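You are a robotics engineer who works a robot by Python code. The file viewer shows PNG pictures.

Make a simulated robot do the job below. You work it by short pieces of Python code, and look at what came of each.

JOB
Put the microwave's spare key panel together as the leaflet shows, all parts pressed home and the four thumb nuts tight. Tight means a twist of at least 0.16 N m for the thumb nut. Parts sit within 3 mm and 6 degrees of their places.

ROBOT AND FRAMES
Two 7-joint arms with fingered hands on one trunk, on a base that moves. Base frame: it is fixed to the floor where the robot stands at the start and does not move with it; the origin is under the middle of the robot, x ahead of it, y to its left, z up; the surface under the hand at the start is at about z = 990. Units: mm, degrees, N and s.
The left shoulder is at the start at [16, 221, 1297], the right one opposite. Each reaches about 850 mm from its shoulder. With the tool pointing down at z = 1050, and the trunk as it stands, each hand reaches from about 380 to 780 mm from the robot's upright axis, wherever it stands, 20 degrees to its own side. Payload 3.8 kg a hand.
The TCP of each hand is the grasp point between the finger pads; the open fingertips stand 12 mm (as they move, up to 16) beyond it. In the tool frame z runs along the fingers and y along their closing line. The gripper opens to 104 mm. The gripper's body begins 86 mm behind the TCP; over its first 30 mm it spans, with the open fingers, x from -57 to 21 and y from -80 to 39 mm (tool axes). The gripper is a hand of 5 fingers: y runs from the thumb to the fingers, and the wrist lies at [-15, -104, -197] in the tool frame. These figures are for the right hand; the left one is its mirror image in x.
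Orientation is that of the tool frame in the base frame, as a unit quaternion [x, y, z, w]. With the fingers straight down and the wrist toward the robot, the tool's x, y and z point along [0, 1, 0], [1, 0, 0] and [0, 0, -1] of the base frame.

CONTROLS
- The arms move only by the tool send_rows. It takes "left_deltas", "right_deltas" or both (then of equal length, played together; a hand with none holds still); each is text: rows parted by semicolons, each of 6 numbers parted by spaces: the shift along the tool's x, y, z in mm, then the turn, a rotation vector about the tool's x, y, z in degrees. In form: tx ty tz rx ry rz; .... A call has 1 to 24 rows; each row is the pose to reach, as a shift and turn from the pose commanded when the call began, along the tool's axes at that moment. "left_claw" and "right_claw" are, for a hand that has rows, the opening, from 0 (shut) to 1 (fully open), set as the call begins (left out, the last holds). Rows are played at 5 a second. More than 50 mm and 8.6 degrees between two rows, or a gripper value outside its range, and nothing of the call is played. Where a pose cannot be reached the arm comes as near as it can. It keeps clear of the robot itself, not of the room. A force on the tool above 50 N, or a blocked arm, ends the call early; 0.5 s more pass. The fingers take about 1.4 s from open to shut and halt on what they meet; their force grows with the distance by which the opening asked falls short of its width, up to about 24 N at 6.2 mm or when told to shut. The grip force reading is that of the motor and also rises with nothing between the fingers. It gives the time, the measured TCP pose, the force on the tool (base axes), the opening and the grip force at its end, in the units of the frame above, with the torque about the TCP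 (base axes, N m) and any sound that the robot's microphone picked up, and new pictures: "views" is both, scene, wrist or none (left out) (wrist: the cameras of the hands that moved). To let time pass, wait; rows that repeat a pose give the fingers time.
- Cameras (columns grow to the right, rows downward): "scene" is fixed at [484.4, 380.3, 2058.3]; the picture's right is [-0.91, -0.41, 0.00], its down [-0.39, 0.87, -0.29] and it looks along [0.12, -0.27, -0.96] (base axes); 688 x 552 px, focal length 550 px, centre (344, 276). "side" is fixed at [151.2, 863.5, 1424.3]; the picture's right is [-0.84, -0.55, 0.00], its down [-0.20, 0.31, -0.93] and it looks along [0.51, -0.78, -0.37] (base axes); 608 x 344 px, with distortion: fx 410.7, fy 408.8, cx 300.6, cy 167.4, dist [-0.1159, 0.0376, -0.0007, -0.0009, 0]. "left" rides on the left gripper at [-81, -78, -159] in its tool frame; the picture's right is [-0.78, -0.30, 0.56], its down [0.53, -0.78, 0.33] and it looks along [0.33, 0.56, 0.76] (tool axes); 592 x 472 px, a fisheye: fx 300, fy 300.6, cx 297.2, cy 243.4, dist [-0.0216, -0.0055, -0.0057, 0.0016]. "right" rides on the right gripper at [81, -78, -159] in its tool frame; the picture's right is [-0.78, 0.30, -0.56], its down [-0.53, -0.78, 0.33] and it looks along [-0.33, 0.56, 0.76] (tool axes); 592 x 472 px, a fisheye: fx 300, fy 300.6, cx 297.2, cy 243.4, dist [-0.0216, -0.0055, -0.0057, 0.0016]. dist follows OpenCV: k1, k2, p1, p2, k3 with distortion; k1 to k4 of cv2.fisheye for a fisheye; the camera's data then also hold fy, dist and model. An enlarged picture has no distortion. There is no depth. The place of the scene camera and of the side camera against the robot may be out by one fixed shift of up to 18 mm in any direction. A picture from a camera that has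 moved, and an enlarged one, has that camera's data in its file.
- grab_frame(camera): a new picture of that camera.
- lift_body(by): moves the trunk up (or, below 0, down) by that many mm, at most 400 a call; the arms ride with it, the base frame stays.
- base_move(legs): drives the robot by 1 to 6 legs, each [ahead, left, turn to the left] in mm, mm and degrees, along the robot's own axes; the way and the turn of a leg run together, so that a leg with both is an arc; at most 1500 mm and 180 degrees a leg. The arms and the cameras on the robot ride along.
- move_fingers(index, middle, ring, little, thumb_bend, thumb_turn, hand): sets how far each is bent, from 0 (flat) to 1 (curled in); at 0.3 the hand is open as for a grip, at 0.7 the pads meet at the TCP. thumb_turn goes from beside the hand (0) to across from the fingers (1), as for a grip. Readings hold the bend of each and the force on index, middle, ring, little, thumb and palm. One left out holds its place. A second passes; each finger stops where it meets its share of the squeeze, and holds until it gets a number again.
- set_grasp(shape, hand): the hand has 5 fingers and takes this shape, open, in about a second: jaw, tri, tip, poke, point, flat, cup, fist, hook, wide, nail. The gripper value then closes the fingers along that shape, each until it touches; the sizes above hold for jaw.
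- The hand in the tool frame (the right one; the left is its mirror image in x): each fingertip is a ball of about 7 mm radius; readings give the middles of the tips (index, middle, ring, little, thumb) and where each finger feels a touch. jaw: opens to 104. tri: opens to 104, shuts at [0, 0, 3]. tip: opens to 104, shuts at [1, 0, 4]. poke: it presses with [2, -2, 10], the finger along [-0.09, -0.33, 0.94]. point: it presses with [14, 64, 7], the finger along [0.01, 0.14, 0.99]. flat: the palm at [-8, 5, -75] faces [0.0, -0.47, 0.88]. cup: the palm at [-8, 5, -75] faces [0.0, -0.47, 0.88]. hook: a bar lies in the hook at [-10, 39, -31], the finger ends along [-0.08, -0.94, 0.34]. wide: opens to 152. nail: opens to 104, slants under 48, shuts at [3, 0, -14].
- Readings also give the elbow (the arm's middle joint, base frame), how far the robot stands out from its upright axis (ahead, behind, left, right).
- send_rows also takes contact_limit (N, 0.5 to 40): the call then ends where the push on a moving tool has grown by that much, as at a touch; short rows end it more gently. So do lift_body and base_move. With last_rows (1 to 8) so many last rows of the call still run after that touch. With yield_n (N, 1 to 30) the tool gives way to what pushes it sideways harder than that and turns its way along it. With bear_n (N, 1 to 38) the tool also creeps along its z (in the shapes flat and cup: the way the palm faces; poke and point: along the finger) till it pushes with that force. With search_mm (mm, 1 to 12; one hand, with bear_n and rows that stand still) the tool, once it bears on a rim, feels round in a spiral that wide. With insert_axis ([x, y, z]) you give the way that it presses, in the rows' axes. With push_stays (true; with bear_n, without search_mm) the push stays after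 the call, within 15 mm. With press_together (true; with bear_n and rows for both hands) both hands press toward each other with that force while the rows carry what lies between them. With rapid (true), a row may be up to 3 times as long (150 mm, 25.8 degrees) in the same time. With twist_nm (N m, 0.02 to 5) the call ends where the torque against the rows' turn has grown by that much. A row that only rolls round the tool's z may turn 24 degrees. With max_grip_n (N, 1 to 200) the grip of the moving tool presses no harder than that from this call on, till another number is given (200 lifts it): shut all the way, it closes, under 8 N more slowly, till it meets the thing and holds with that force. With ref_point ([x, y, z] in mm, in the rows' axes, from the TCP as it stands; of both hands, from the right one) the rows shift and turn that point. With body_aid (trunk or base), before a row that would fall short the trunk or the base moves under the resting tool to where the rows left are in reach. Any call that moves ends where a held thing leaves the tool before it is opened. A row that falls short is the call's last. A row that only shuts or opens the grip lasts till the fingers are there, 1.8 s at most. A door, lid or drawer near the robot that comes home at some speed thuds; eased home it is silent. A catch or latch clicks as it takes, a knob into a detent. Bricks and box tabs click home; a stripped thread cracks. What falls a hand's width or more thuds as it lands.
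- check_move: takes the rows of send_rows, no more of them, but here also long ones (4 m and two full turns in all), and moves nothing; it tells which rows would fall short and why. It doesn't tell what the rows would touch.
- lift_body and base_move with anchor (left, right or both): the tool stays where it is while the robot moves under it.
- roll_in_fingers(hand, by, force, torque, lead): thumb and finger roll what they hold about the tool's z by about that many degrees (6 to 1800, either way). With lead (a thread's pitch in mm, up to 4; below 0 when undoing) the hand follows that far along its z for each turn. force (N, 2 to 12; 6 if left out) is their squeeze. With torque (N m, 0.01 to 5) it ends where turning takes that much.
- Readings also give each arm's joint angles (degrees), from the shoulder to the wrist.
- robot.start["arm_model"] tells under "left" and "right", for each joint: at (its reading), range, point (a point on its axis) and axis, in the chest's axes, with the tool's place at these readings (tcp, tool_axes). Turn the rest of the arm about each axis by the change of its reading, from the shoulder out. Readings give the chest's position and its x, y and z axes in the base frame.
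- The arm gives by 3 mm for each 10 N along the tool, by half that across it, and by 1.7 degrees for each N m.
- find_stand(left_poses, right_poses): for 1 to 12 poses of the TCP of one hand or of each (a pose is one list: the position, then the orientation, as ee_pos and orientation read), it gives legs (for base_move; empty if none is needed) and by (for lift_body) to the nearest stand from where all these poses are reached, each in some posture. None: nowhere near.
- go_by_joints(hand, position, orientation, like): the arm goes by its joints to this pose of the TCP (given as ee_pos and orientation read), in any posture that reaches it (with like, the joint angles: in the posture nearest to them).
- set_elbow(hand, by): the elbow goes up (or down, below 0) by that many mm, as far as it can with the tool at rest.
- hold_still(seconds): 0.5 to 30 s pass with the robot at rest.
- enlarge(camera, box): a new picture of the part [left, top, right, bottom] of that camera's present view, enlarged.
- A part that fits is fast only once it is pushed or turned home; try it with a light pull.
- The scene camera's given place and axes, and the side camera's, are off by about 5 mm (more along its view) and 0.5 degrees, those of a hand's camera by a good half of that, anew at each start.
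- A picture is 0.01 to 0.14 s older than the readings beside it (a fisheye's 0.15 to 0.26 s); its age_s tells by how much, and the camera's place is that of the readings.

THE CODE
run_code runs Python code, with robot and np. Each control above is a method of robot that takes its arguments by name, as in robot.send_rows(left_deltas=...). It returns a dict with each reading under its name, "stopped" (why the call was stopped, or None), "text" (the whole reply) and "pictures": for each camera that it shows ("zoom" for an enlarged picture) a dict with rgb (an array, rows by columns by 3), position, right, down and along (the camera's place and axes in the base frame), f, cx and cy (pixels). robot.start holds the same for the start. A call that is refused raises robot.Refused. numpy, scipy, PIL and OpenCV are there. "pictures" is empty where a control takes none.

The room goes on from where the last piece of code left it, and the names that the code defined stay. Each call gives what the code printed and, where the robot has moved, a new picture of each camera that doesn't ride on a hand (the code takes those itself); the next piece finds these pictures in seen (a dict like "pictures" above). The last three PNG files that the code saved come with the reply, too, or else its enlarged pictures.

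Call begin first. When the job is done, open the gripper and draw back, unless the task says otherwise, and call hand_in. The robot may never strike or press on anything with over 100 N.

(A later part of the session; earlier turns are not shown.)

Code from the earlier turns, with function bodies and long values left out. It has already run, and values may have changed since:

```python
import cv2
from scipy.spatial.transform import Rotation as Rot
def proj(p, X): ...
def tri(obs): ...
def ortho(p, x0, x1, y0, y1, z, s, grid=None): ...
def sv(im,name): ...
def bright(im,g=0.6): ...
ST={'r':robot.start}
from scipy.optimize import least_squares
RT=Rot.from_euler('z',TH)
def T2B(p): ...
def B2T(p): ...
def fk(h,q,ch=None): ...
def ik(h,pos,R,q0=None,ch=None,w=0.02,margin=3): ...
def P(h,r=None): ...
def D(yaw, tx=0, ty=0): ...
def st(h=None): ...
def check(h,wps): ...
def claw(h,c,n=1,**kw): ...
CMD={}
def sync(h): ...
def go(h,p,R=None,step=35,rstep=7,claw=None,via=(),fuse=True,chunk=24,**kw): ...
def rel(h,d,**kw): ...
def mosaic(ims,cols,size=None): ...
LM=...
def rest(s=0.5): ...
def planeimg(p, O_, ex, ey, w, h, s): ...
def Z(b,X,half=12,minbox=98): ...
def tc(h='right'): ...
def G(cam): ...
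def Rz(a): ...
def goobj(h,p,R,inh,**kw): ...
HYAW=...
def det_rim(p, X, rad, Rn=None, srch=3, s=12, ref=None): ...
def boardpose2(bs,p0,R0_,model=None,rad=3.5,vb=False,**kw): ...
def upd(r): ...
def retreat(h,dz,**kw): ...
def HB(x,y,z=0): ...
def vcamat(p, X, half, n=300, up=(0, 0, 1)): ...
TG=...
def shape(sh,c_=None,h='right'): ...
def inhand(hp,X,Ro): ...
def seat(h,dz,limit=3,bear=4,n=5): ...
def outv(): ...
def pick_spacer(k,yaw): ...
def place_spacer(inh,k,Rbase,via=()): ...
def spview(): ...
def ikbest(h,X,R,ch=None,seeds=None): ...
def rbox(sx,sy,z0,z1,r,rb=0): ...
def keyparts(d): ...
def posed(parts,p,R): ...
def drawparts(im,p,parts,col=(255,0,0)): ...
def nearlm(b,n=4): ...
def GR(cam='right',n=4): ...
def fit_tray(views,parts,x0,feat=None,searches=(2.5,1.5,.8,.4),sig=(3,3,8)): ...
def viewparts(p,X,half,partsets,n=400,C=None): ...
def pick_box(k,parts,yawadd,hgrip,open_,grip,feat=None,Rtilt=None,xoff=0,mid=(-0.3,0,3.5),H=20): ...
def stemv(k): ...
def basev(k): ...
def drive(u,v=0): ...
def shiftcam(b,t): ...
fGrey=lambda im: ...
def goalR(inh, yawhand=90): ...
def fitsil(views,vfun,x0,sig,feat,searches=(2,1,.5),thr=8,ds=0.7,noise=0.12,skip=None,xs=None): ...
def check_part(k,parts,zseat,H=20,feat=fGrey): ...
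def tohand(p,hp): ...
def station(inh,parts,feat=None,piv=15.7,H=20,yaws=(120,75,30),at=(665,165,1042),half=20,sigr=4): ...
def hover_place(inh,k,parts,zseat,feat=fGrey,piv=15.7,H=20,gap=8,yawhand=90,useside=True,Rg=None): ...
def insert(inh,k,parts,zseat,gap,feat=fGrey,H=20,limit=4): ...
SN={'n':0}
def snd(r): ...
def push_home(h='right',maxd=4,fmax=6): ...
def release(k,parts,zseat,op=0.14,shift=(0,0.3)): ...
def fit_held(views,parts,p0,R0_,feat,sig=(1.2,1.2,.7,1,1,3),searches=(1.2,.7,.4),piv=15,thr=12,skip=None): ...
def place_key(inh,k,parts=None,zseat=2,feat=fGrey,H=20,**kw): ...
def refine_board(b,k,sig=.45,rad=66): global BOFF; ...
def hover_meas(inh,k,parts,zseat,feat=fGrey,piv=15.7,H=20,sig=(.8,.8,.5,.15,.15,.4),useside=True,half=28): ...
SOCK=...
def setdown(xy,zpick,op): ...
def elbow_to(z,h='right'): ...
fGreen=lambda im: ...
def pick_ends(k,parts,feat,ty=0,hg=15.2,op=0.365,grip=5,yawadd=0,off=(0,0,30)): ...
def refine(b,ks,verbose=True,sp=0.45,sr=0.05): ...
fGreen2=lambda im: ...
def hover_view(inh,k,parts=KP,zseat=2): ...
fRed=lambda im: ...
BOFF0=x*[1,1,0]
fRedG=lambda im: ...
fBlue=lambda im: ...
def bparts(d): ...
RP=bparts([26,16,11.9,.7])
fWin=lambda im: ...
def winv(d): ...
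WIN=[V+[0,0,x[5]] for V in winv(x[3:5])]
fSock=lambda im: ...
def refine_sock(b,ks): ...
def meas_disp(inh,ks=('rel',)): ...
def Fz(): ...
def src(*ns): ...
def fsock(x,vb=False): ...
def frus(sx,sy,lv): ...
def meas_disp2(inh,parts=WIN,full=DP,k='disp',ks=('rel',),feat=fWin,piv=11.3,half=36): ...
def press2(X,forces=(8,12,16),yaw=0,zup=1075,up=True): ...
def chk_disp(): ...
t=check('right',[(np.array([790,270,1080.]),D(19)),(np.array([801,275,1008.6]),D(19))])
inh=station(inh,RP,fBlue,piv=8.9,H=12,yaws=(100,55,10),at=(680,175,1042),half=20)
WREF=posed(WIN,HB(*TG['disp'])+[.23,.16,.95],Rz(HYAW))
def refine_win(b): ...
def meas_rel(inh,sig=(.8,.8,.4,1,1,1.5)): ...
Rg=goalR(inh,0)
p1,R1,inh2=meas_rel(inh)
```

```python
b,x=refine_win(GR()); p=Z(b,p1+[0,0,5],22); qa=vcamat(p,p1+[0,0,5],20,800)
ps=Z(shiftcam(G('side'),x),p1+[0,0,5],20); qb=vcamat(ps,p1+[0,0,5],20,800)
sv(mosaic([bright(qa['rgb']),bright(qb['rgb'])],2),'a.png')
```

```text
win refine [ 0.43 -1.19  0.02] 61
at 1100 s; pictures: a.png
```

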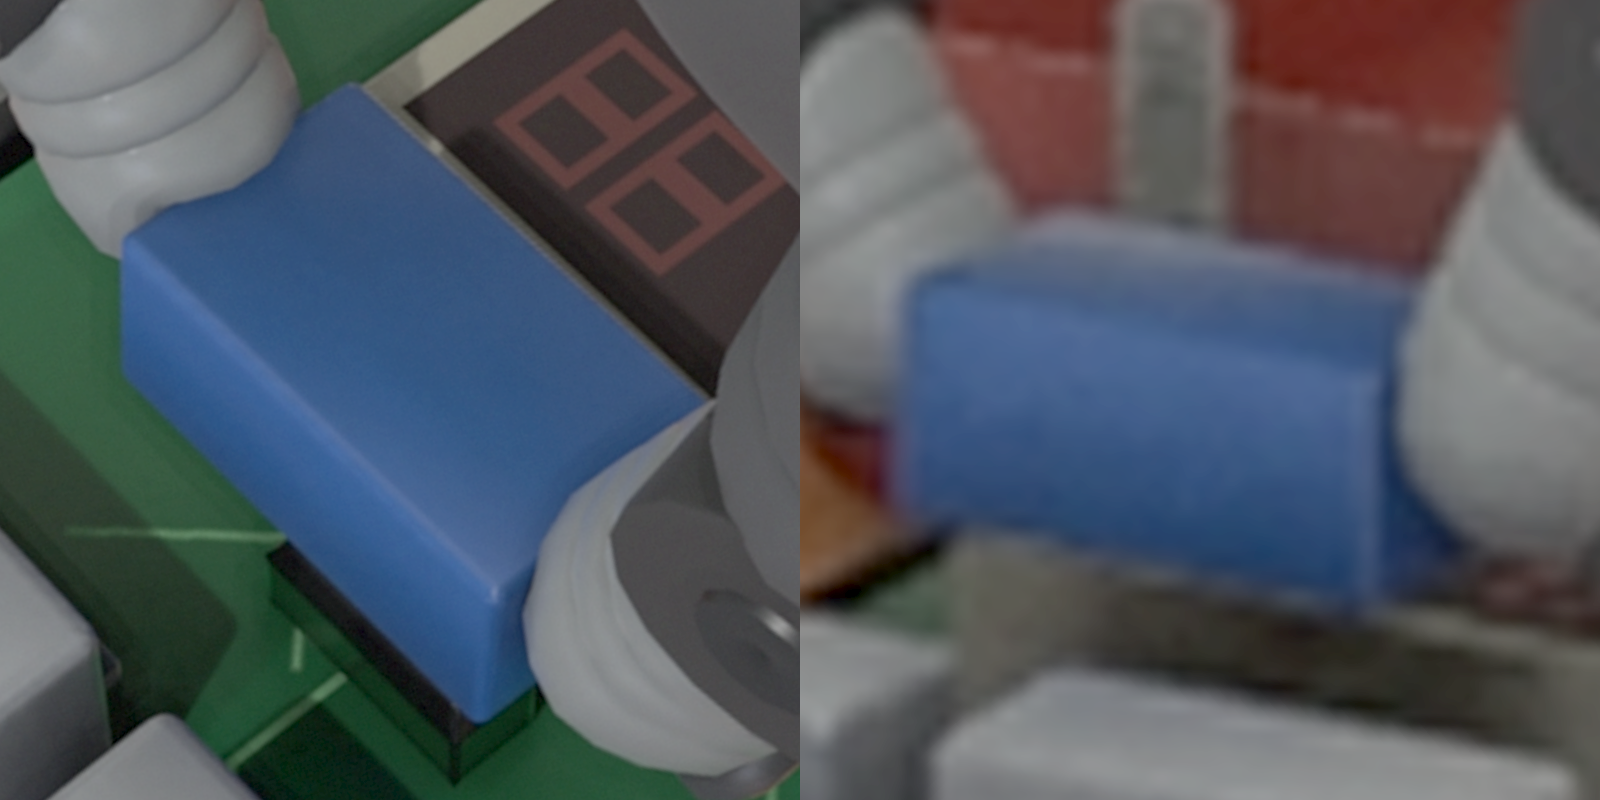

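```python
OA=[(1,1,1,120,238),(1,-1,1,353,80),(-1,1,1,497,597),(1,1,0,122,375),(-1,1,0,478,727)]
OB=[(1,1,1,100,280),(-1,1,1,572,368),(-1,1,0,568,615),(1,1,0,98,520),(1,-1,1,265,207)]
def frel(x):
    R=Rot.from_rotvec(np.radians(x[3:6]))*Rz(HYAW); r=[]
    for O,q,sg,t in[(OA,qa,.1,0),(OB,qb,.25,x[9:12])]:
        for a,b_,l,px,py in O: r+=list((proj(q,p1+x[:3]+t+R.apply([a*x[6]/2,b_*x[7]/2,l*x[8]]))[0]-[px,py])*.05/sg)
    return np.r_[r,x[9:12]/.4]
s=least_squares(frel,np.r_[np.zeros(6),26,16,12,0,0,0]); print(np.round(s.x,2),np.round(s.fun,1)); print(p1+s.x[:3]-HB(*TG['rel']))
```

```text
[-0.06 -0.54 -1.92  3.64 -0.2   0.63 27.27 15.44 12.42 -0.06 -0.02 -0.05] [ 0.3 -0.6  0.1 -0.5 -0.7  0.3  0.4  1.1 -0.  -0.3  0.5 -0.2  1.2  0.8  0.1 -0.5 -0.6 -0.7 -1.4  0.5 -0.2 -0.1 -0.1]
[-0.638  0.23  22.855]
at 1100 s; pictures: none, as the robot has not moved
```

```python
RP=[rbox(27.2,15.45,0,12.35,.6,.3)]
Rr=Rot.from_rotvec(np.radians(s.x[3:6]))*Rz(HYAW); pr_=p1+s.x[:3]
inh=inhand(b['hp'],pr_,Rr); print(inh[0]); Rg=Rz(HYAW)
ic=inhand(CMD['right'],pr_,Rr); goobj('right',HB(*TG['rel'],10),Rg,ic,step=4,contact_limit=3,fuse=False); st('right'); tc()
p1,R1,inh2=meas_rel(inh,sig=(.6,.6,.3,.7,.7,1.5))
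```

```text
[-0.318 -1.15  12.852]
right T[ 806.9  -70.7 1038.9] yaw 0.0 lean[-0.2 -0.1] F[ 0.2 -0.6 -0.2] M[-0.02  0.   -0.01] w 22.1 ff [7.4, 0.0, 0.0, 0.0, 7.4, 0.0] J[ 38  54 -30 100  47 -72  27] elb[ 406 -206 1164]
 w 22.1 ff [7.4, 0.0, 0.0, 0.0, 7.4, 0.0] touch [[-0.4, 13.4, 4.0], None, None, None, [-0.4, -14.1, 3.3]] tips [[0.0, 19.1, 4.4], [-7.8, -3.3, -58.7], [0.4, -19.0, 2.3]] F [ 0.21 -0.64 -0.2 ]
 win refine [ 0.54 -1.11  0.03] 54
 held fit [ 0.45  0.64  1.03  1.3  -0.27  0.23] 0.08 74
 part - seat [ 0.21  0.04 11.22] rot u,v,z [ 1.3 -0.   0.3]
at 1102 s; pictures: scene, side, a.png
```

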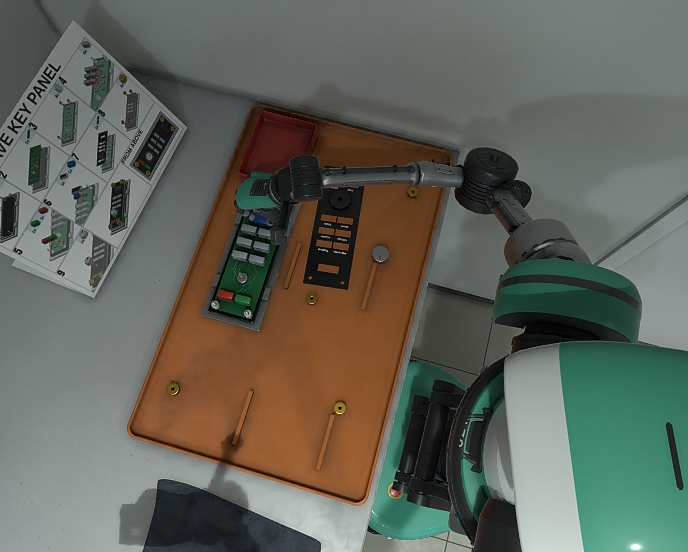

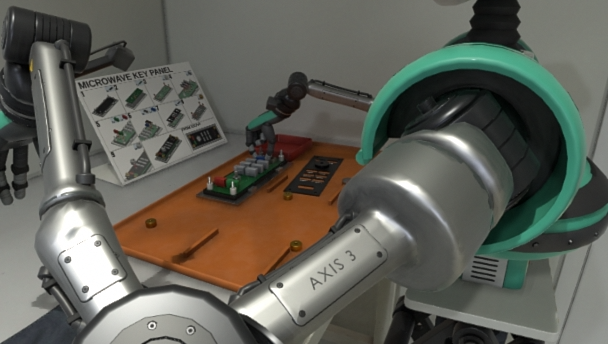

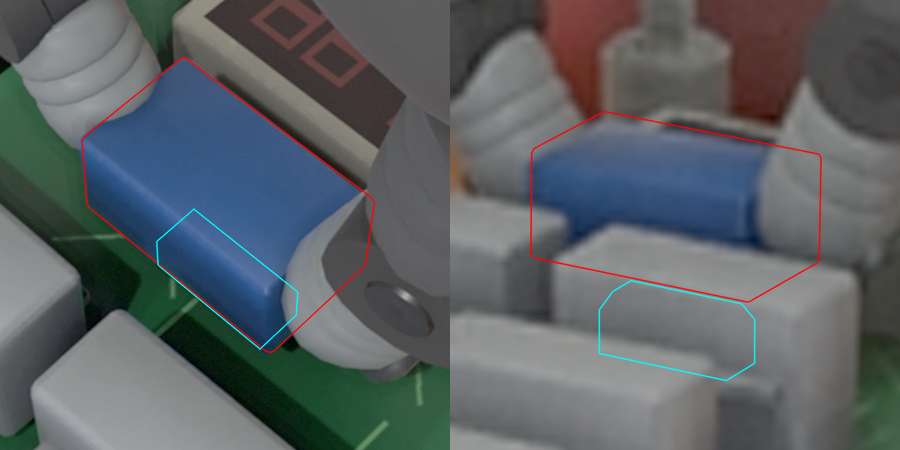

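```python
p1,R1,inh2=meas_rel(inh,sig=(.8,.8,.03,.2,.2,1.5)); d=HB(*TG['rel'])-p1
rel('right',[d[0]*.8,d[1]*.8,-1.5],fuse=False); p1,R1,inh2=meas_rel(inh,sig=(.8,.8,.03,.2,.2,1.5)); d=HB(*TG['rel'])-p1; n0=SN['n']
if np.abs(d[:2]).max()<.9:
    r=rel('right',[d[0]*.4,d[1]*.4,d[2]+2],step=.8,contact_limit=3,fuse=False); rest(); tc()
    p1,R1,inh2=meas_rel(inh,sig=(.8,.8,.3,.7,.7,1.5))
```

```text
win refine [ 0.52 -1.31  0.04] 54
 held fit [ 1.06  0.42  0.02  0.23 -0.09 -0.86] 0.11 79
 part - seat [ 0.77 -0.13 10.16] rot u,v,z [ 0.2  0.1 -0.8]
 win refine [ 0.79 -0.74  0.03] 54
 held fit [ 0.98  0.36  0.01  0.23 -0.07 -0.64] 0.12 80
 part - seat [-0.25 -0.3   8.83] rot u,v,z [ 0.2  0.1 -0.5]
STOPPED: stopped in row 9 (right hand): the force on the tool changed by as much as was asked; the commanded pose now lies on the row's line, as far along as the tool got
 w 23.4 ff [8.3, 0.0, 0.0, 0.1, 8.1, 0.0] touch [[0.5, 14.0, 4.1], None, None, None, [-0.5, -13.8, 2.5]] tips [[-0.5, 17.8, 3.4], [-7.8, -3.3, -58.7], [-0.6, -19.8, 3.1]] F [-0.12  0.28  1.7 ]
 win refine [-0.37 -1.28 -0.  ] 50
 held fit [-0.06  0.64  1.48  2.2  -0.84  0.99] 0.1 80
 part - seat [-0.15  1.07  6.06] rot u,v,z [ 2.2 -0.6  1.3]
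at 1106 s; pictures: scene, side, a.png
```

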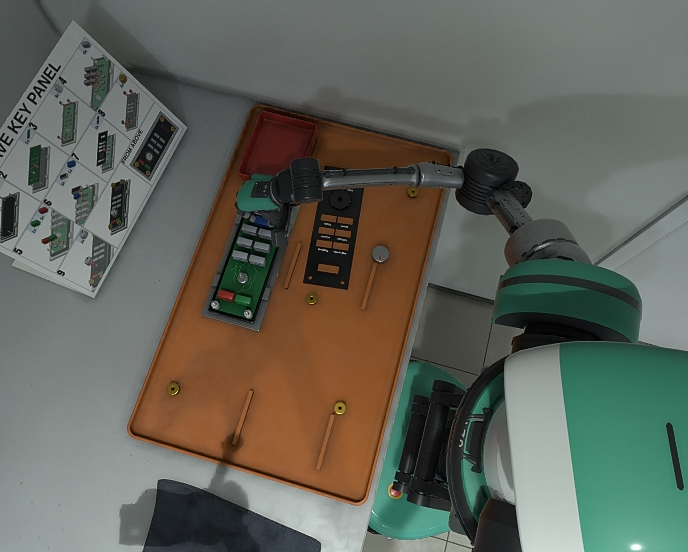

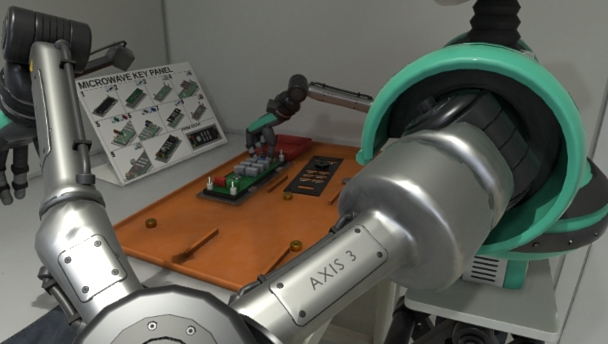

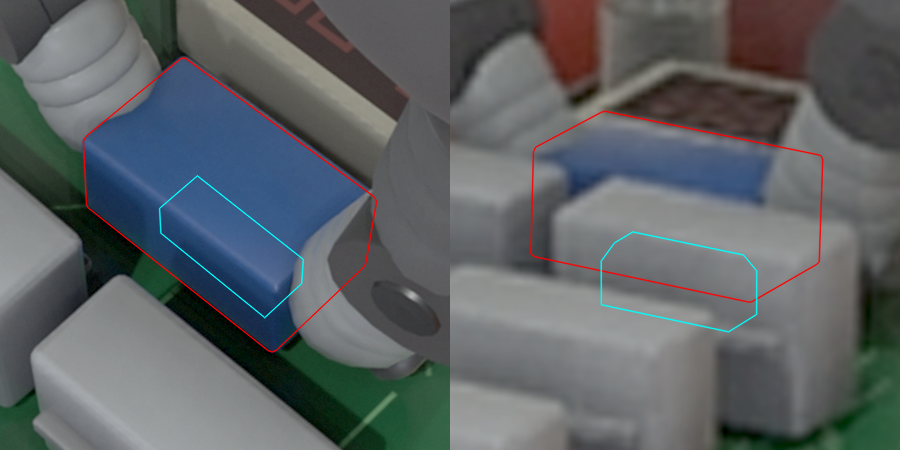

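```python
z0=P('right')[0][2]; sync('right')
rows=['0 0 0 0 0 0']*3
for a in [(0,1,0),(0,0,0),(0,-1,0),(0,0,0),(0,0,1.5),(0,0,0),(0,0,-1.5),(0,0,0),(1,0,0),(0,0,0),(-1,0,0),(0,0,0)]:
    rows+=['0 0 0 %g %g %g'%a]
rows+=['0 0 0 0 0 0']*3
r=upd(robot.send_rows(right_deltas='; '.join(rows),bear_n=7,ref_point=[0,-1,11],right_claw=0,max_grip_n=14)); rest(); sync('right'); st('right'); tc(); print(z0,SN['n']-n0)
p1,R1,inh2=meas_rel(inh,sig=(.8,.8,.3,.7,.7,1.5))
```

```text
right T[ 807.1  -69.5 1029.9] yaw -0.1 lean[0.  0.2] F[-0.5  0.7  6.6] M[ 0.02  0.01 -0.02] w 21.7 ff [13.8, 0.0, 0.0, 0.1, 14.3, 0.0] J[ 36  54 -30 100  46 -71  28] elb[ 404 -206 1162]
 w 21.7 ff [13.8, 0.0, 0.0, 0.1, 14.3, 0.0] touch [[1.3, 14.0, 3.9], None, None, None, [-0.2, -14.0, 3.1]] tips [[0.8, 18.9, 4.2], [-7.8, -3.3, -58.7], [0.1, -19.2, 3.4]] F [-0.47  1.01  6.66]
1032.8999999999999 0
 win refine [ 0.36 -0.98  0.02] 52
 held fit [ 1.05  0.24  0.96  0.82 -0.35  2.45] 0.07 86
 part - seat [0.57 0.55 2.65] rot u,v,z [ 1.1 -0.4  2.3]
at 1111 s; pictures: scene, side, a.png
```

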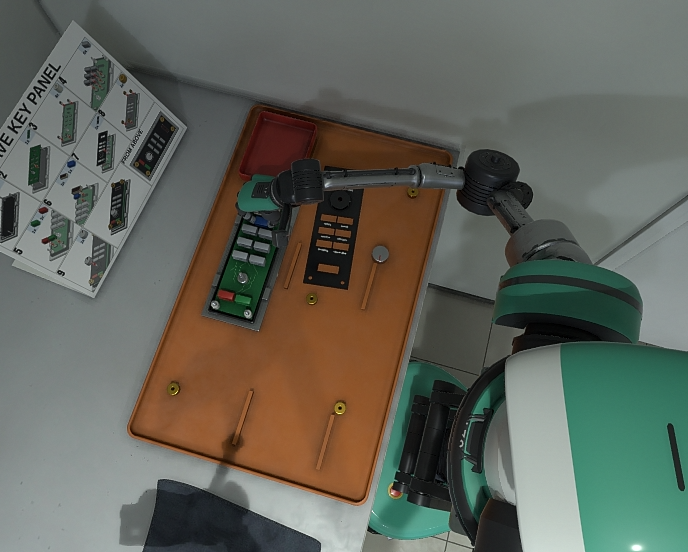

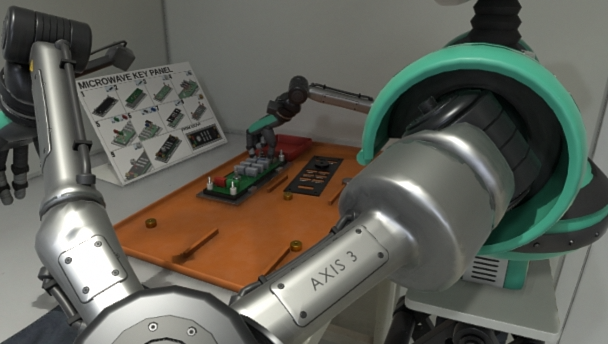

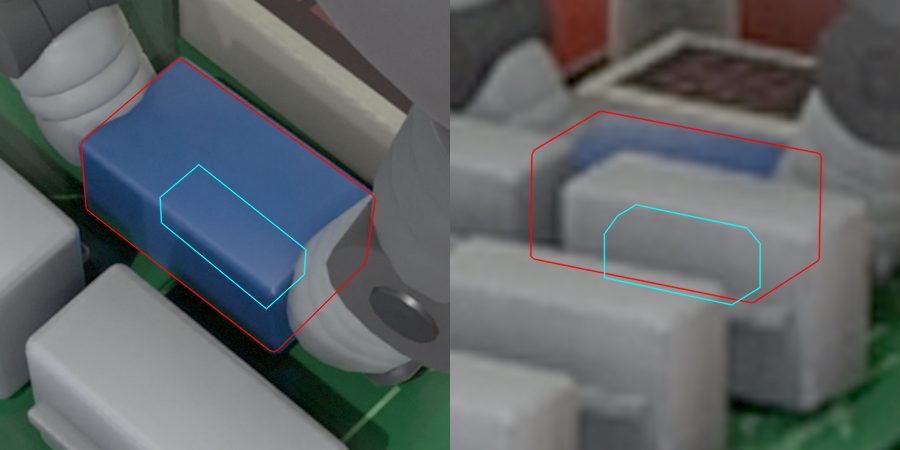

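```python
retreat('right',0.3); claw('right',0.33,2); tc()
r=rel('right',[0,0,14],step=2,contact_limit=3); print(r['stopped']); tc()
if not r['stopped']:
    rel('right',[0,0,55],step=12); shape('poke'); print(ST['r']['right_fingertips'])
    print(press2(HB(*TG['rel'],15)+BOFF0+[-3,0,0],(8,12,16,20)))
    rest(); b,x=refine_win(GR()); p=Z(b,HB(*TG['rel'],6),30); sets=[(posed(RP,HB(*TG['rel']),Rz(HYAW)),(255,0,0))]
    sv(mosaic([viewparts(p,HB(*TG['rel'],6),28,sets,500),viewparts(Z(shiftcam(G('side'),x),HB(*TG['rel'],8),25),HB(*TG['rel'],8),28,sets,500)],2),'a.png')
```

```text
w 34.1 ff [0.1, 0.0, 0.0, 0.1, 0.0, 0.0] touch None tips [[1.4, 25.2, 5.4], [-8.0, -2.7, -47.9], [0.3, -24.7, 2.4]] F [-0.06  0.11  0.44]
None
 w 34.1 ff [0.1, 0.0, 0.0, 0.0, 0.1, 0.0] touch None tips [[1.4, 25.2, 5.4], [-8.0, -2.7, -47.9], [0.3, -24.7, 2.4]] F [-0.1  -0.69  0.2 ]
[[2.4, 6.2, 4.6], [-9.0, -2.9, -42.0], [-24.9, -7.4, -51.5], [-38.8, -8.4, -54.8], [10.5, 0.5, -38.8]]
STOPPED: stopped in row 6 (right hand): the force on the tool changed by as much as was asked; the commanded pose now lies on the row's line, as far along as the tool got
touch [ 804.   -69.  1030.4] [-0.3 -0.3  0.2]
8 tip [ 803.2  -68.7 1030.9] F [-1.1  1.9  9.1] [8.6, 0.0, 0.0, 0.0, 0.0, 0.0]
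  SOUND ['heard: snap']
12 tip [ 804.4  -68.6 1029.9] F [-1.7  0.3 11.5] [10.8, 0.0, 0.1, 0.0, 0.1, 0.0]
True
refine [-0.09  0.08 -0.01] ['t1', 't3'] [0.03 0.02]
 win refine [-0.12 -1.01 -0.07] 119
at 1131 s; pictures: scene, side, a.png
```

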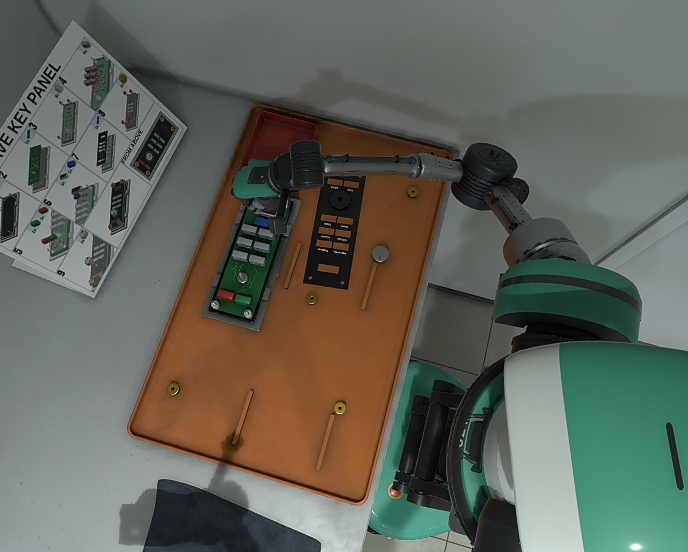

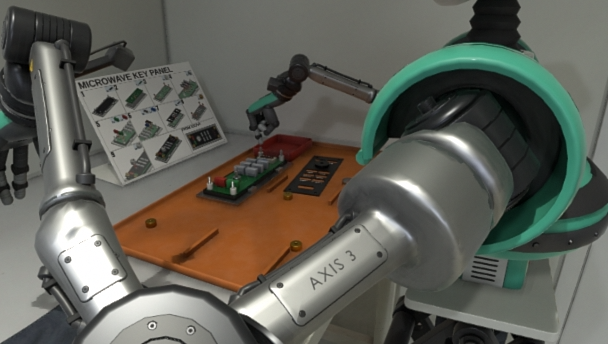

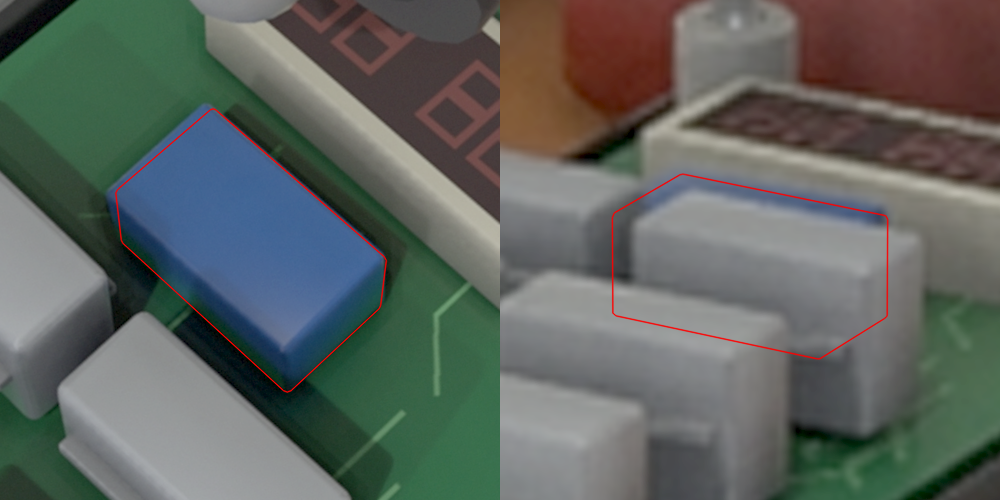

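```python
go('right',[790,-90,1120],D(0),step=20,chunk=4); shape('tri',0.5)
PV=[]
def plateviews():
    rest(); b=GR(); d=dict(b=b)
    for k,X,h in [('boss',[670,-171,1003],36),('A',[677,-215,998.6],55),('B',[664,-115,998.6],60),('C',[651,-20,998.6],55)]: d[k]=Z(b,np.array(X,float),h)
    return d
go('right',[775,-150,1100],D(0),step=20,chunk=4); st('right'); print(outv()); PV.append(plateviews())
sd=G('side'); X=np.array([670,-171,1003.]); ps=Z(sd,X,36)
sv(mosaic([viewparts(PV[0]['boss'],X,36,[],600),viewparts(ps,X,36,[],600)],2),'a.png')
sc=G('scene'); PS=[Z(sc,np.array(X_,float),70) for X_ in ([674,-190,998.6],[655,-45,998.6])]
sv(mosaic([bright(ortho(PS[0],610,735,-260,-115,998.6,5,10)),bright(ortho(PS[1],595,720,-120,25,998.6,5,10))][::-1],2),'b.png')
```

```text
right T[ 775.1 -149.3 1100. ] yaw 0.2 lean[-0.1 -0.1] F[0.6 0.3 0.5] M[ 0.03 -0.01  0.01] w 51.3 ff [0.1, 0.0, 0.1, 0.0, 0.1, 0.0] J[ 32  66 -18 102  61 -73  19] elb[ 365 -240 1203]
-316
refine [0.01 0.51 0.06] ['t3', 't1', 't2'] [0.07 0.03 0.07]
at 1137 s; pictures: scene, side, a.png, b.png
```

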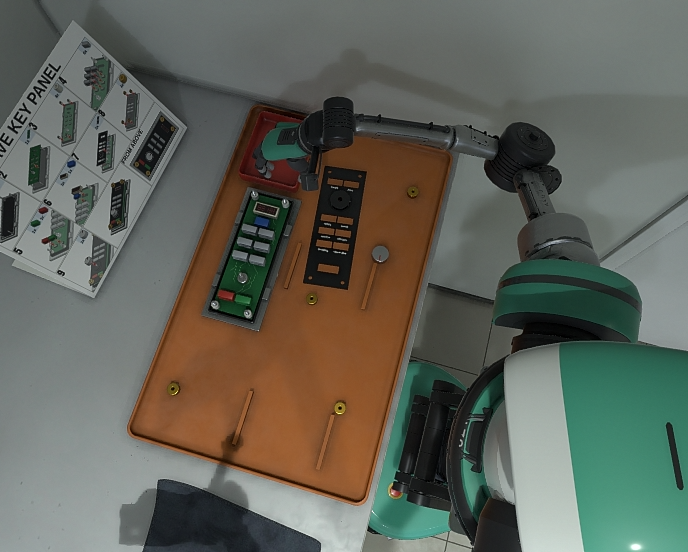

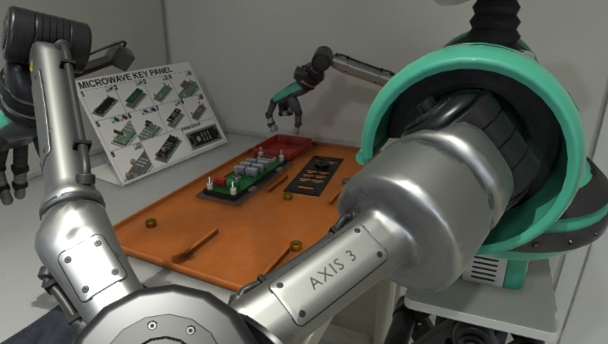

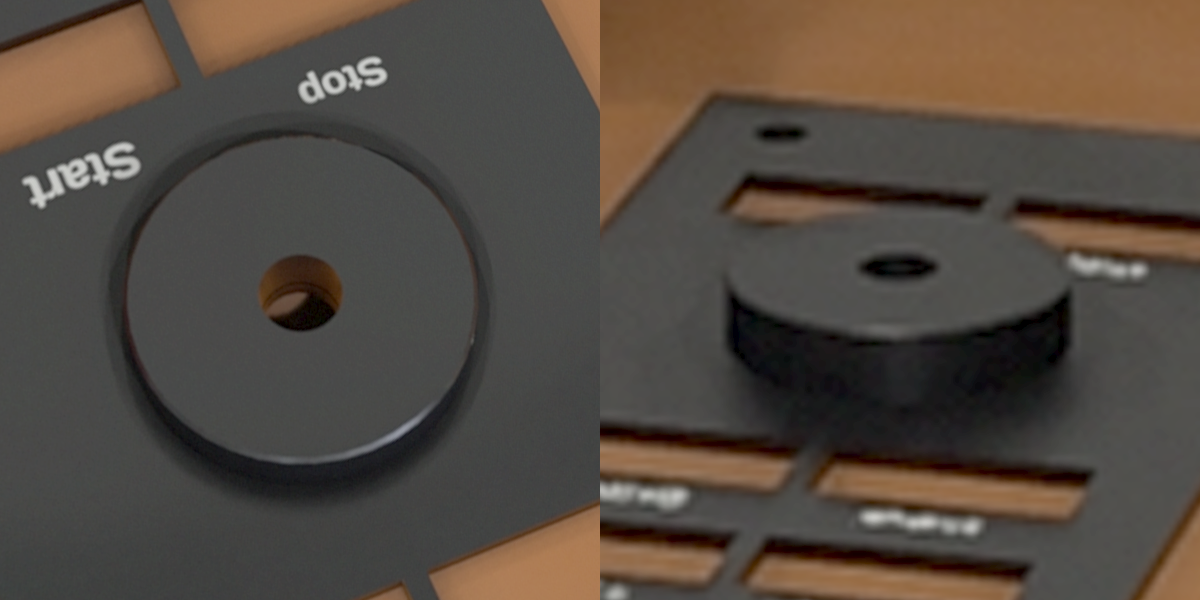

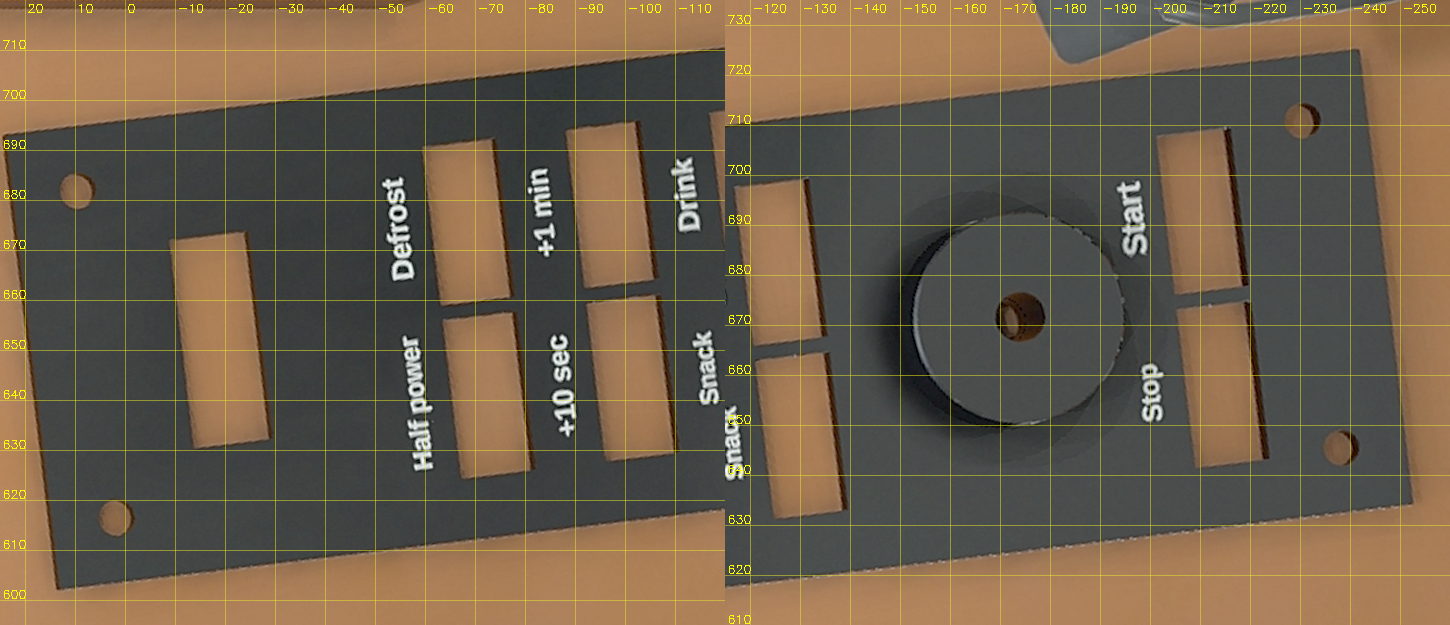

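```python
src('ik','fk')
print(robot.start['arm_model']['right'])
r=ST['r']; print({k:r[k] for k in r if 'chest' in k or 'stands' in k or 'robot' in k}); st()
```

```text
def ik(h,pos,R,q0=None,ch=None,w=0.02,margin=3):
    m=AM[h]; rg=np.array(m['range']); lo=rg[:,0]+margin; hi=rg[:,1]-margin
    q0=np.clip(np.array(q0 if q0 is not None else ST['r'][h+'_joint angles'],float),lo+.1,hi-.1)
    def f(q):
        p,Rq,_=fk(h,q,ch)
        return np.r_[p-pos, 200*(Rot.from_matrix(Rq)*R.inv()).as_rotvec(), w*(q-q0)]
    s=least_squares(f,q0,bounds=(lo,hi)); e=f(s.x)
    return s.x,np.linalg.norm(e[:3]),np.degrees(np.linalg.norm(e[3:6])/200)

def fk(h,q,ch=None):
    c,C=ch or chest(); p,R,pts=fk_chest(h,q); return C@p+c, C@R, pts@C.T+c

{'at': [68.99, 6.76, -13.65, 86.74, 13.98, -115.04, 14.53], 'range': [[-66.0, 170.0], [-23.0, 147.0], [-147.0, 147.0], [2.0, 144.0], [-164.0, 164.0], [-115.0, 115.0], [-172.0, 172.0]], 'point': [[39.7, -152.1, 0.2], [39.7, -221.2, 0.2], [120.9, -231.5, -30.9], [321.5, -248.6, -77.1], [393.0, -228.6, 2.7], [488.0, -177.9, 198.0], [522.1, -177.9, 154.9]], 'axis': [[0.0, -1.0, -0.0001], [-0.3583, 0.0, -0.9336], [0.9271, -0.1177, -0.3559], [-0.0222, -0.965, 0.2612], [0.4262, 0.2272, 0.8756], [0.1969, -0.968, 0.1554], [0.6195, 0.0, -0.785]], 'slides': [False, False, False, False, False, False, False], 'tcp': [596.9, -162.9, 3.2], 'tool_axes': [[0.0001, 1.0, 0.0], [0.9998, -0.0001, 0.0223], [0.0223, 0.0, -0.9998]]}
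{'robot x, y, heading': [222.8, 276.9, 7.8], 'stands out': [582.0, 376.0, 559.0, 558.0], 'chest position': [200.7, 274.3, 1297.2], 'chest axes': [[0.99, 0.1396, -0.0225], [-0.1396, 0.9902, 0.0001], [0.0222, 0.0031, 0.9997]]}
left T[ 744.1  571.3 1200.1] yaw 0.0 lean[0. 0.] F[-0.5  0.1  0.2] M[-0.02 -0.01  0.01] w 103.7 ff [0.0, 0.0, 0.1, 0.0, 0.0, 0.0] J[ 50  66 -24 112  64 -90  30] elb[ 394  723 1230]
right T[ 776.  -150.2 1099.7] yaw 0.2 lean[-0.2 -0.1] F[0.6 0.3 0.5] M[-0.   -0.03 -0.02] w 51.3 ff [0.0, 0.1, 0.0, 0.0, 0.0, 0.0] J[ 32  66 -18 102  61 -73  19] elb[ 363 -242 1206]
at 1137 s; pictures: none, as the robot has not moved
```

```python
wps=[([720,-160,1100],D(-40)),([670,-170,1080],D(-83)),([670.4,-169.7,1011],D(-83)),([670,-170,1090],D(-83)),([740,-60,1095],D(-40)),([770,20,1095],D(0)),([790,50,1095],D(45)),([806,55,1095],D(90)),([806,55,1044],D(90))]
print(check('right',wps))
q=np.array(ST['r']['right_joint angles'])
for X,R in wps:
    q,e,a=ik('right',T2B(np.array(X,float)),RT*R,q); pts=fk('right',q)[2]
    print(X,np.round(q),round(e,1),round(a,1),np.round(B2T(pts[3])),np.round(B2T(pts[5])))
```

```text
every row is in reach
right fingertips at the last pose, as now bent (base frame): [[778.0, 199.0, 1041.0], [795.0, 201.0, 1041.0], [816.0, 164.0, 1101.0], [828.0, 163.0, 1107.0], [796.0, 134.0, 1042.0]]
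[720, -160, 1100] [ 25.  69. -15. 117.  42. -93.  66.] 0.0 0.0 [ 348. -248. 1206.] [ 630. -104. 1297.]
[670, -170, 1080] [  61.   75.  -60.  117.   50. -112.  115.] 0.0 0.0 [ 370. -253. 1258.] [ 642.  -68. 1277.]
[670.4, -169.7, 1011] [  55.   74.  -64.  114.   45. -104.  119.] 0.0 0.0 [ 371. -250. 1243.] [ 643.  -68. 1208.]
[670, -170, 1090] [  68.   76.  -66.  117.   52. -112.  115.] 0.0 0.0 [ 371. -254. 1268.] [ 642.  -68. 1287.]
[740, -60, 1095] [ 71.  66. -68. 117.  47. -95.  86.] 0.0 0.0 [ 416. -233. 1257.] [ 650.   -4. 1292.]
[770, 20, 1095] [ 71.  62. -68. 114.  55. -74.  52.] 0.0 0.0 [ 431. -223. 1252.] [ 665.    5. 1292.]
[790, 50, 1095] [ 67.  56. -60.  98.  83. -64.  -9.] 0.0 0.0 [ 451. -205. 1235.] [ 727.  -34. 1292.]
[806, 55, 1095] [ 71.  39. -56.  67. 101. -88. -65.] 0.0 0.0 [ 511. -141. 1229.] [ 821.  -49. 1292.]
[806, 55, 1044] [ 67.  38. -57.  66. 100. -84. -69.] 0.0 0.0 [ 506. -140. 1210.] [ 821.  -49. 1241.]
at 1137 s; pictures: scene, side
```

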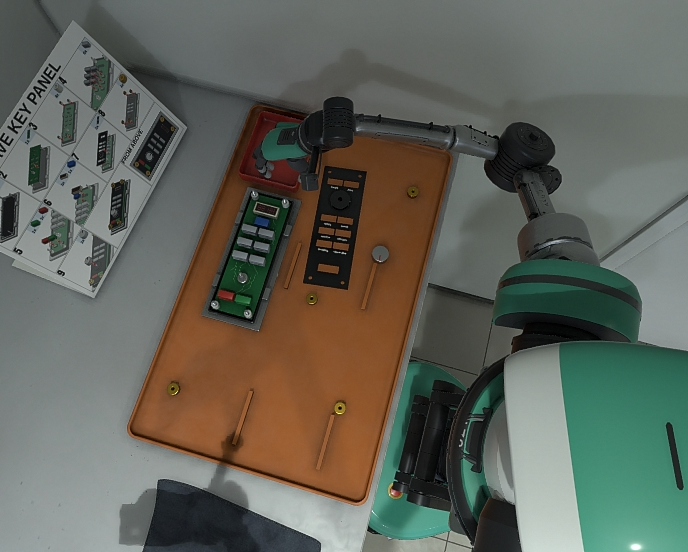

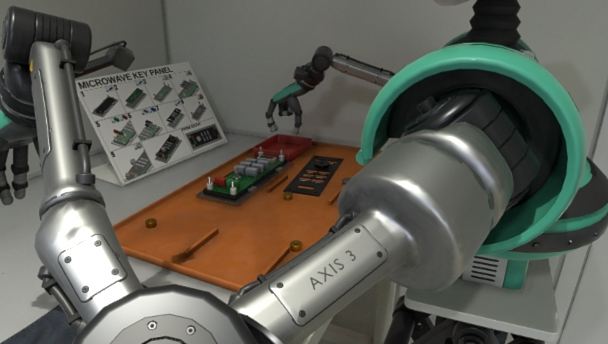

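```python
PM={'s1':np.array([33,121,0.]),'s2':np.array([-33,121,0.]),'s3':np.array([33,-121,0.]),'s4':np.array([-33,-121,0.])}   # origin: middle of top face
pp0=np.array([663.7,-114.15,998.6]); Rp0=Rz(-173.07)
pp0,Rp0,e,sd_,used=boardpose2([(sc,list(PM)),(PV[0]['b'],list(PM))],pp0,Rp0,model=PM,rad=3.5,vb=True,pp=3,pr=.3); print(pp0,Rp0.as_euler('zyx',degrees=True),e,used)
for b_,nm in [(sc,'sc'),(PV[0]['b'],'r'),(sd,'side')]:
    X=pp0+Rp0.apply([0,56,8]); p=Z(b_,X,26); d=det_rim(p,X,5,Rp0,srch=2.5); print(nm,None if d is None else (np.round(Rp0.inv().apply(d[0]-pp0),2),np.round(d[1:],2)))
    if d is not None: PV[0]['h'+nm]=(p,proj(p,d[0])[0])
X,e=tri([(PV[0]['h'+nm][0],*PV[0]['h'+nm][1]) for nm in('sc','r','side') if 'h'+nm in PV[0]]); print('boss hole top',Rp0.inv().apply(X-pp0),e)
M=Rp0.as_matrix(); ims=[]
for p,y in [(PS[0],70),(PS[1],-70)]:
    im=bright(planeimg(p,pp0+Rp0.apply([0,y,0]),M[:,1],-M[:,0],140,100,6)).copy()
    for yy in np.arange(-140,141,10):
        c=int((yy-y+70)*6); ov=im.copy(); cv2.line(ov,(c,0),(c,600),(255,255,0),1); im=cv2.addWeighted(ov,.3,im,.7,0); cv2.putText(im,str(yy),(c+2,12),0,.4,(255,255,0),1)
    for xx in np.arange(-40,41,10):
        c=int((xx+50)*6); ov=im.copy(); cv2.line(ov,(0,c),(840,c),(255,255,0),1); im=cv2.addWeighted(ov,.3,im,.7,0); cv2.putText(im,str(xx),(2,c-2),0,.4,(255,255,0),1)
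    ims.append(im)
sv(mosaic(ims[::-1],2),'a.png')
```

```text
scene s1 [-0.08 -0.11  0.  ] [23.9  3.5 60. ]
    scene s2 [-0.15 -0.32  0.  ] [24.33  3.51 60.  ]
    scene s3 [ 0.12 -0.28  0.  ] [21.31  3.45 60.  ]
    scene s4 [-0.11 -0.44  0.  ] [20.01  3.45 60.  ]
    right s2 [-0.45 -0.22  0.  ] [25.22  3.46 60.  ]
    right s3 [-0.08 -0.32  0.  ] [24.1   3.57 60.  ]
    right s4 [-0.1 -0.4  0. ] [24.06  3.56 60.  ]
[ 663.579 -114.508  998.482] [-173.11    -0.046    0.079] 0.2321355194366692 ['s1', 's2', 's3', 's4', 's2', 's3', 's4']
sc (array([-0.15, 56.41,  8.  ]), array([26.78,  4.92, 60.  ]))
r (array([ 0.27, 56.33,  8.  ]), array([30.74,  4.96, 60.  ]))
side (array([-0.21, 58.41,  8.  ]), array([10.58,  4.97, 60.  ]))
boss hole top [ 0.154 56.025  8.895] [0.23, 0.05, 0.26]
at 1137 s; pictures: a.png
```

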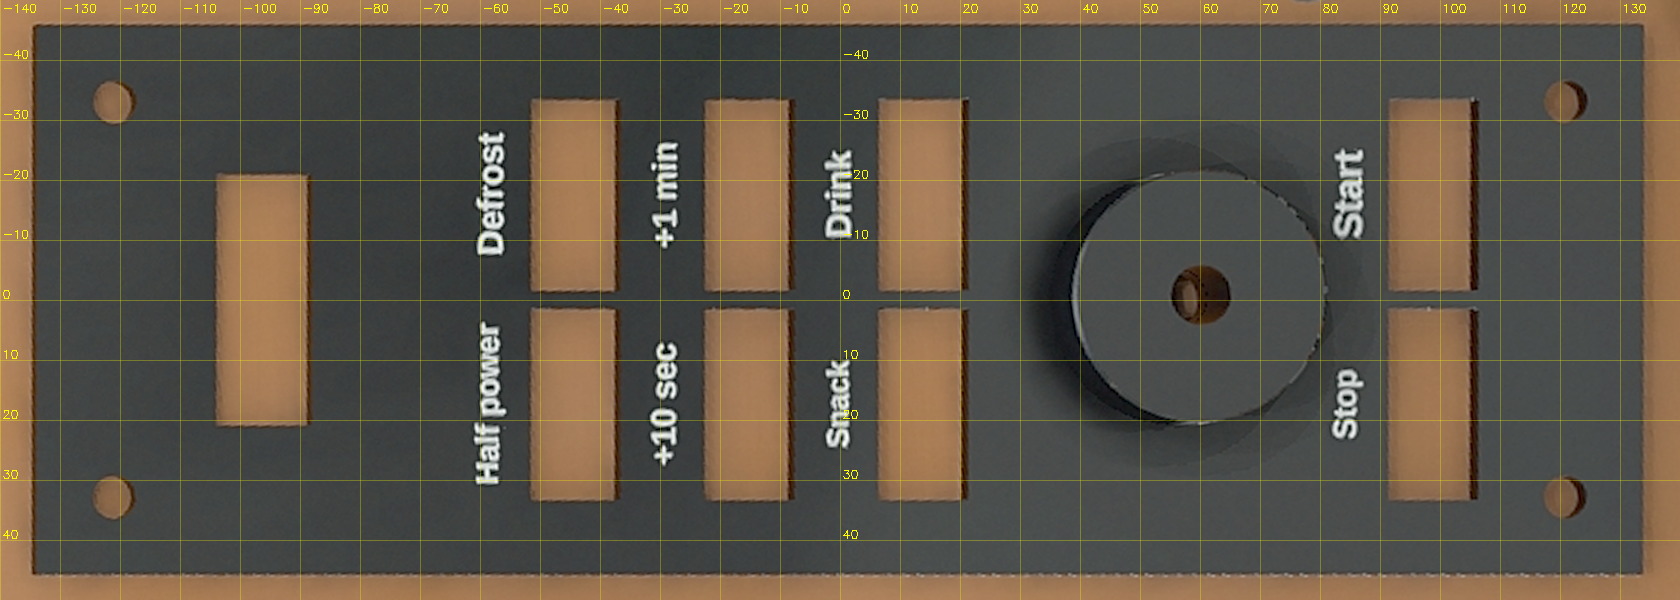

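```python
for k in ['t1','t2','t3','t4','t5','t6','t7','t8']: PM[k]=Rp0.inv().apply(LM[k]-pp0)*[1,1,0]
PM['boss']=np.array([0,56,8.9]); print({k:np.round(v,1).tolist() for k,v in PM.items()})
Xb=pp0+Rp0.apply([0,56,0]); Rk=D(-83.1); print(Xb)
go('right',[730,-150,1085],D(-35),step=15,rstep=6,chunk=2,claw=0.465); st('right'); print(outv())
go('right',[Xb[0],Xb[1],1060],Rk,step=15,rstep=6,chunk=2); st('right'); print(outv())
go('right',[Xb[0],Xb[1]-0.5,1026],Rk,step=8,chunk=2,contact_limit=3); rest(); st('right'); tc(); print(outv())
b=GR(); print(b['hp'][0]); X=Xb+[0,0,10]
sv(mosaic([viewparts(Z(b,X,50),X,50,[],600),viewparts(Z(G('side'),X,50),X,50,[],600)],2),'a.png')
```

```text
{'s1': [33.0, 121.0, 0.0], 's2': [-33.0, 121.0, 0.0], 's3': [33.0, -121.0, 0.0], 's4': [-33.0, -121.0, 0.0], 't1': [-17.2, -58.1, 0.0], 't2': [17.9, -58.7, 0.0], 't3': [-18.2, -29.1, 0.0], 't4': [17.1, -29.2, 0.0], 't5': [-17.2, -0.2, 0.0], 't6': [17.7, -0.2, -0.0], 't7': [-17.4, 84.3, 0.0], 't8': [17.9, 84.3, 0.0], 'boss': [0.0, 56.0, 8.9]}
[ 670.297 -170.104  998.41 ]
right T[ 729.8 -149.3 1085.3] yaw -35.1 lean[ 0.3 -0. ] F[-0.2 -0.4 -0.3] M[ 0.02 -0.    0.03] w 48.3 ff [0.1, 0.1, 0.1, 0.0, 0.1, 0.1] J[ 26  68 -18 116  42 -89  63] elb[ 351 -246 1206]
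-322
right T[ 671.5 -169.7 1059.5] yaw -83.2 lean[-0.  -0.1] F[ 0.1  0.5 -0.5] M[0.   0.   0.02] w 48.2 ff [0.0, 0.0, 0.0, 0.0, 0.0, 0.0] J[  39   69  -37  116   41 -116  110] elb[ 373 -244 1213]
-321
right T[ 670.  -171.4 1025.4] yaw -83.2 lean[-0.  -0.1] F[-0.5  0.7 -0.1] M[ 0.01 -0.01  0.01] w 48.2 ff [0.0, 0.1, 0.0, 0.0, 0.0, 0.0] J[  35   69  -39  115   39 -112  112] elb[ 364 -245 1207]
 w 48.2 ff [0.0, 0.1, 0.0, 0.0, 0.0, 0.0] touch None tips [[8.2, 31.5, 4.0], [-8.6, 30.6, 3.8], [0.5, -32.0, 2.9]] F [0.11 0.18 0.12]
-320
refine [-0.1   0.25 -0.15] ['t3', 't1', 't4', 't7'] [0.01 0.01 0.17 0.15]
[ 669.941 -170.821 1025.345]
at 1146 s; pictures: scene, side, a.png
```

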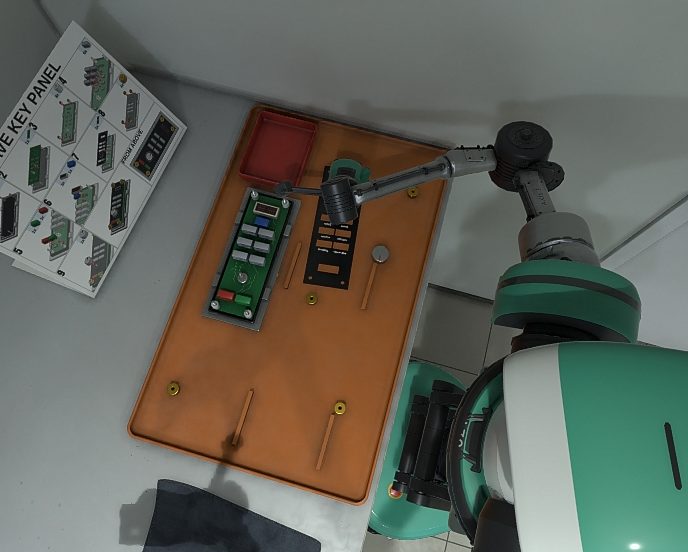

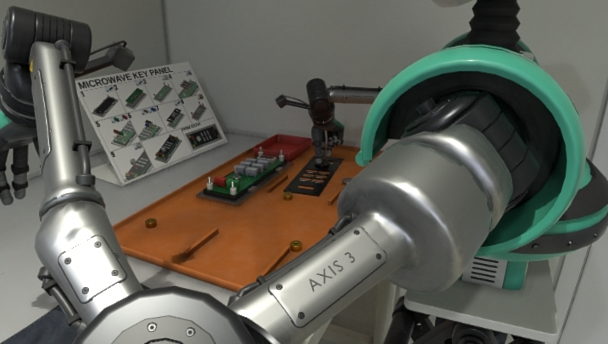

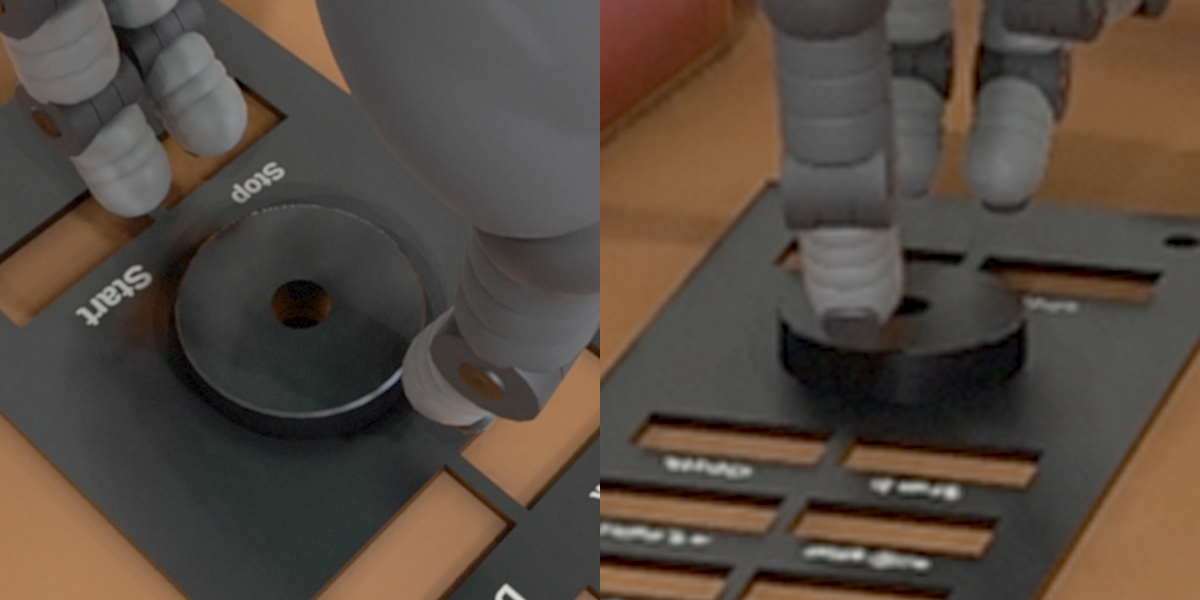

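```python
upd(robot.set_elbow(hand='right',by=30)); rest(); sync('right'); st('right'); print(outv())
b=GR(); corr=CMD['right'][0]-b['hp'][0]; print(corr)
tg=np.r_[Xb[:2],1014]-Rk.apply([-.2,-.8,0])+corr*[1,1,0]
r=go('right',tg,Rk,step=3,contact_limit=2.5,fuse=False); print(r['stopped'])
if not r['stopped']:
    r=rel('right',[0,0,-6],step=.8,contact_limit=1.5,fuse=False); rest(); st('right'); tc()
    b=GR(); print(b['hp'][0]); X=Xb+[0,0,10]
    sv(mosaic([viewparts(Z(b,X,50),X,50,[],600),viewparts(Z(G('side'),X,50),X,50,[],600)],2),'a.png')
```

```text
right T[ 670.1 -171.4 1025.5] yaw -83.2 lean[-0.  -0.1] F[0.4 0.4 0. ] M[ 0.01 -0.   -0.01] w 48.2 ff [0.0, 0.0, 0.0, 0.0, 0.1, 0.1] J[  47   73  -53  115   44 -108  116] elb[ 368 -247 1228]
-323
refine [-0.15  0.58  0.16] ['t3', 't1', 't4', 't7'] [0.01 0.04 0.08 0.13]
[ 0.303 -0.549  0.048]
None
STOPPED: stopped in row 8 (right hand): the force on the tool changed by as much as was asked; the commanded pose now lies on the row's line, as far along as the tool got
right T[ 671.3 -170.8 1010.7] yaw -83.2 lean[-0.  -0.2] F[ 0.1 -0.4  1.6] M[-0.07 -0.01 -0.02] w 48.0 ff [0.1, 1.8, 0.0, 0.0, 0.1, 0.0] J[  46   72  -54  114   42 -107  117] elb[ 367 -248 1229]
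 w 48.0 ff [0.1, 1.8, 0.0, 0.0, 0.1, 0.0] touch [None, [-11.5, 29.7, 12.2], None, None, None] tips [[8.2, 31.5, 4.0], [-7.8, 30.9, 4.2], [0.5, -32.0, 2.9]] F [-0.35 -0.14  1.69]
refine [-0.21  0.5  -0.09] ['t3', 't4'] [0.14 0.15]
[ 671.154 -170.552 1010.578]
at 1152 s; pictures: scene, side, a.png
```

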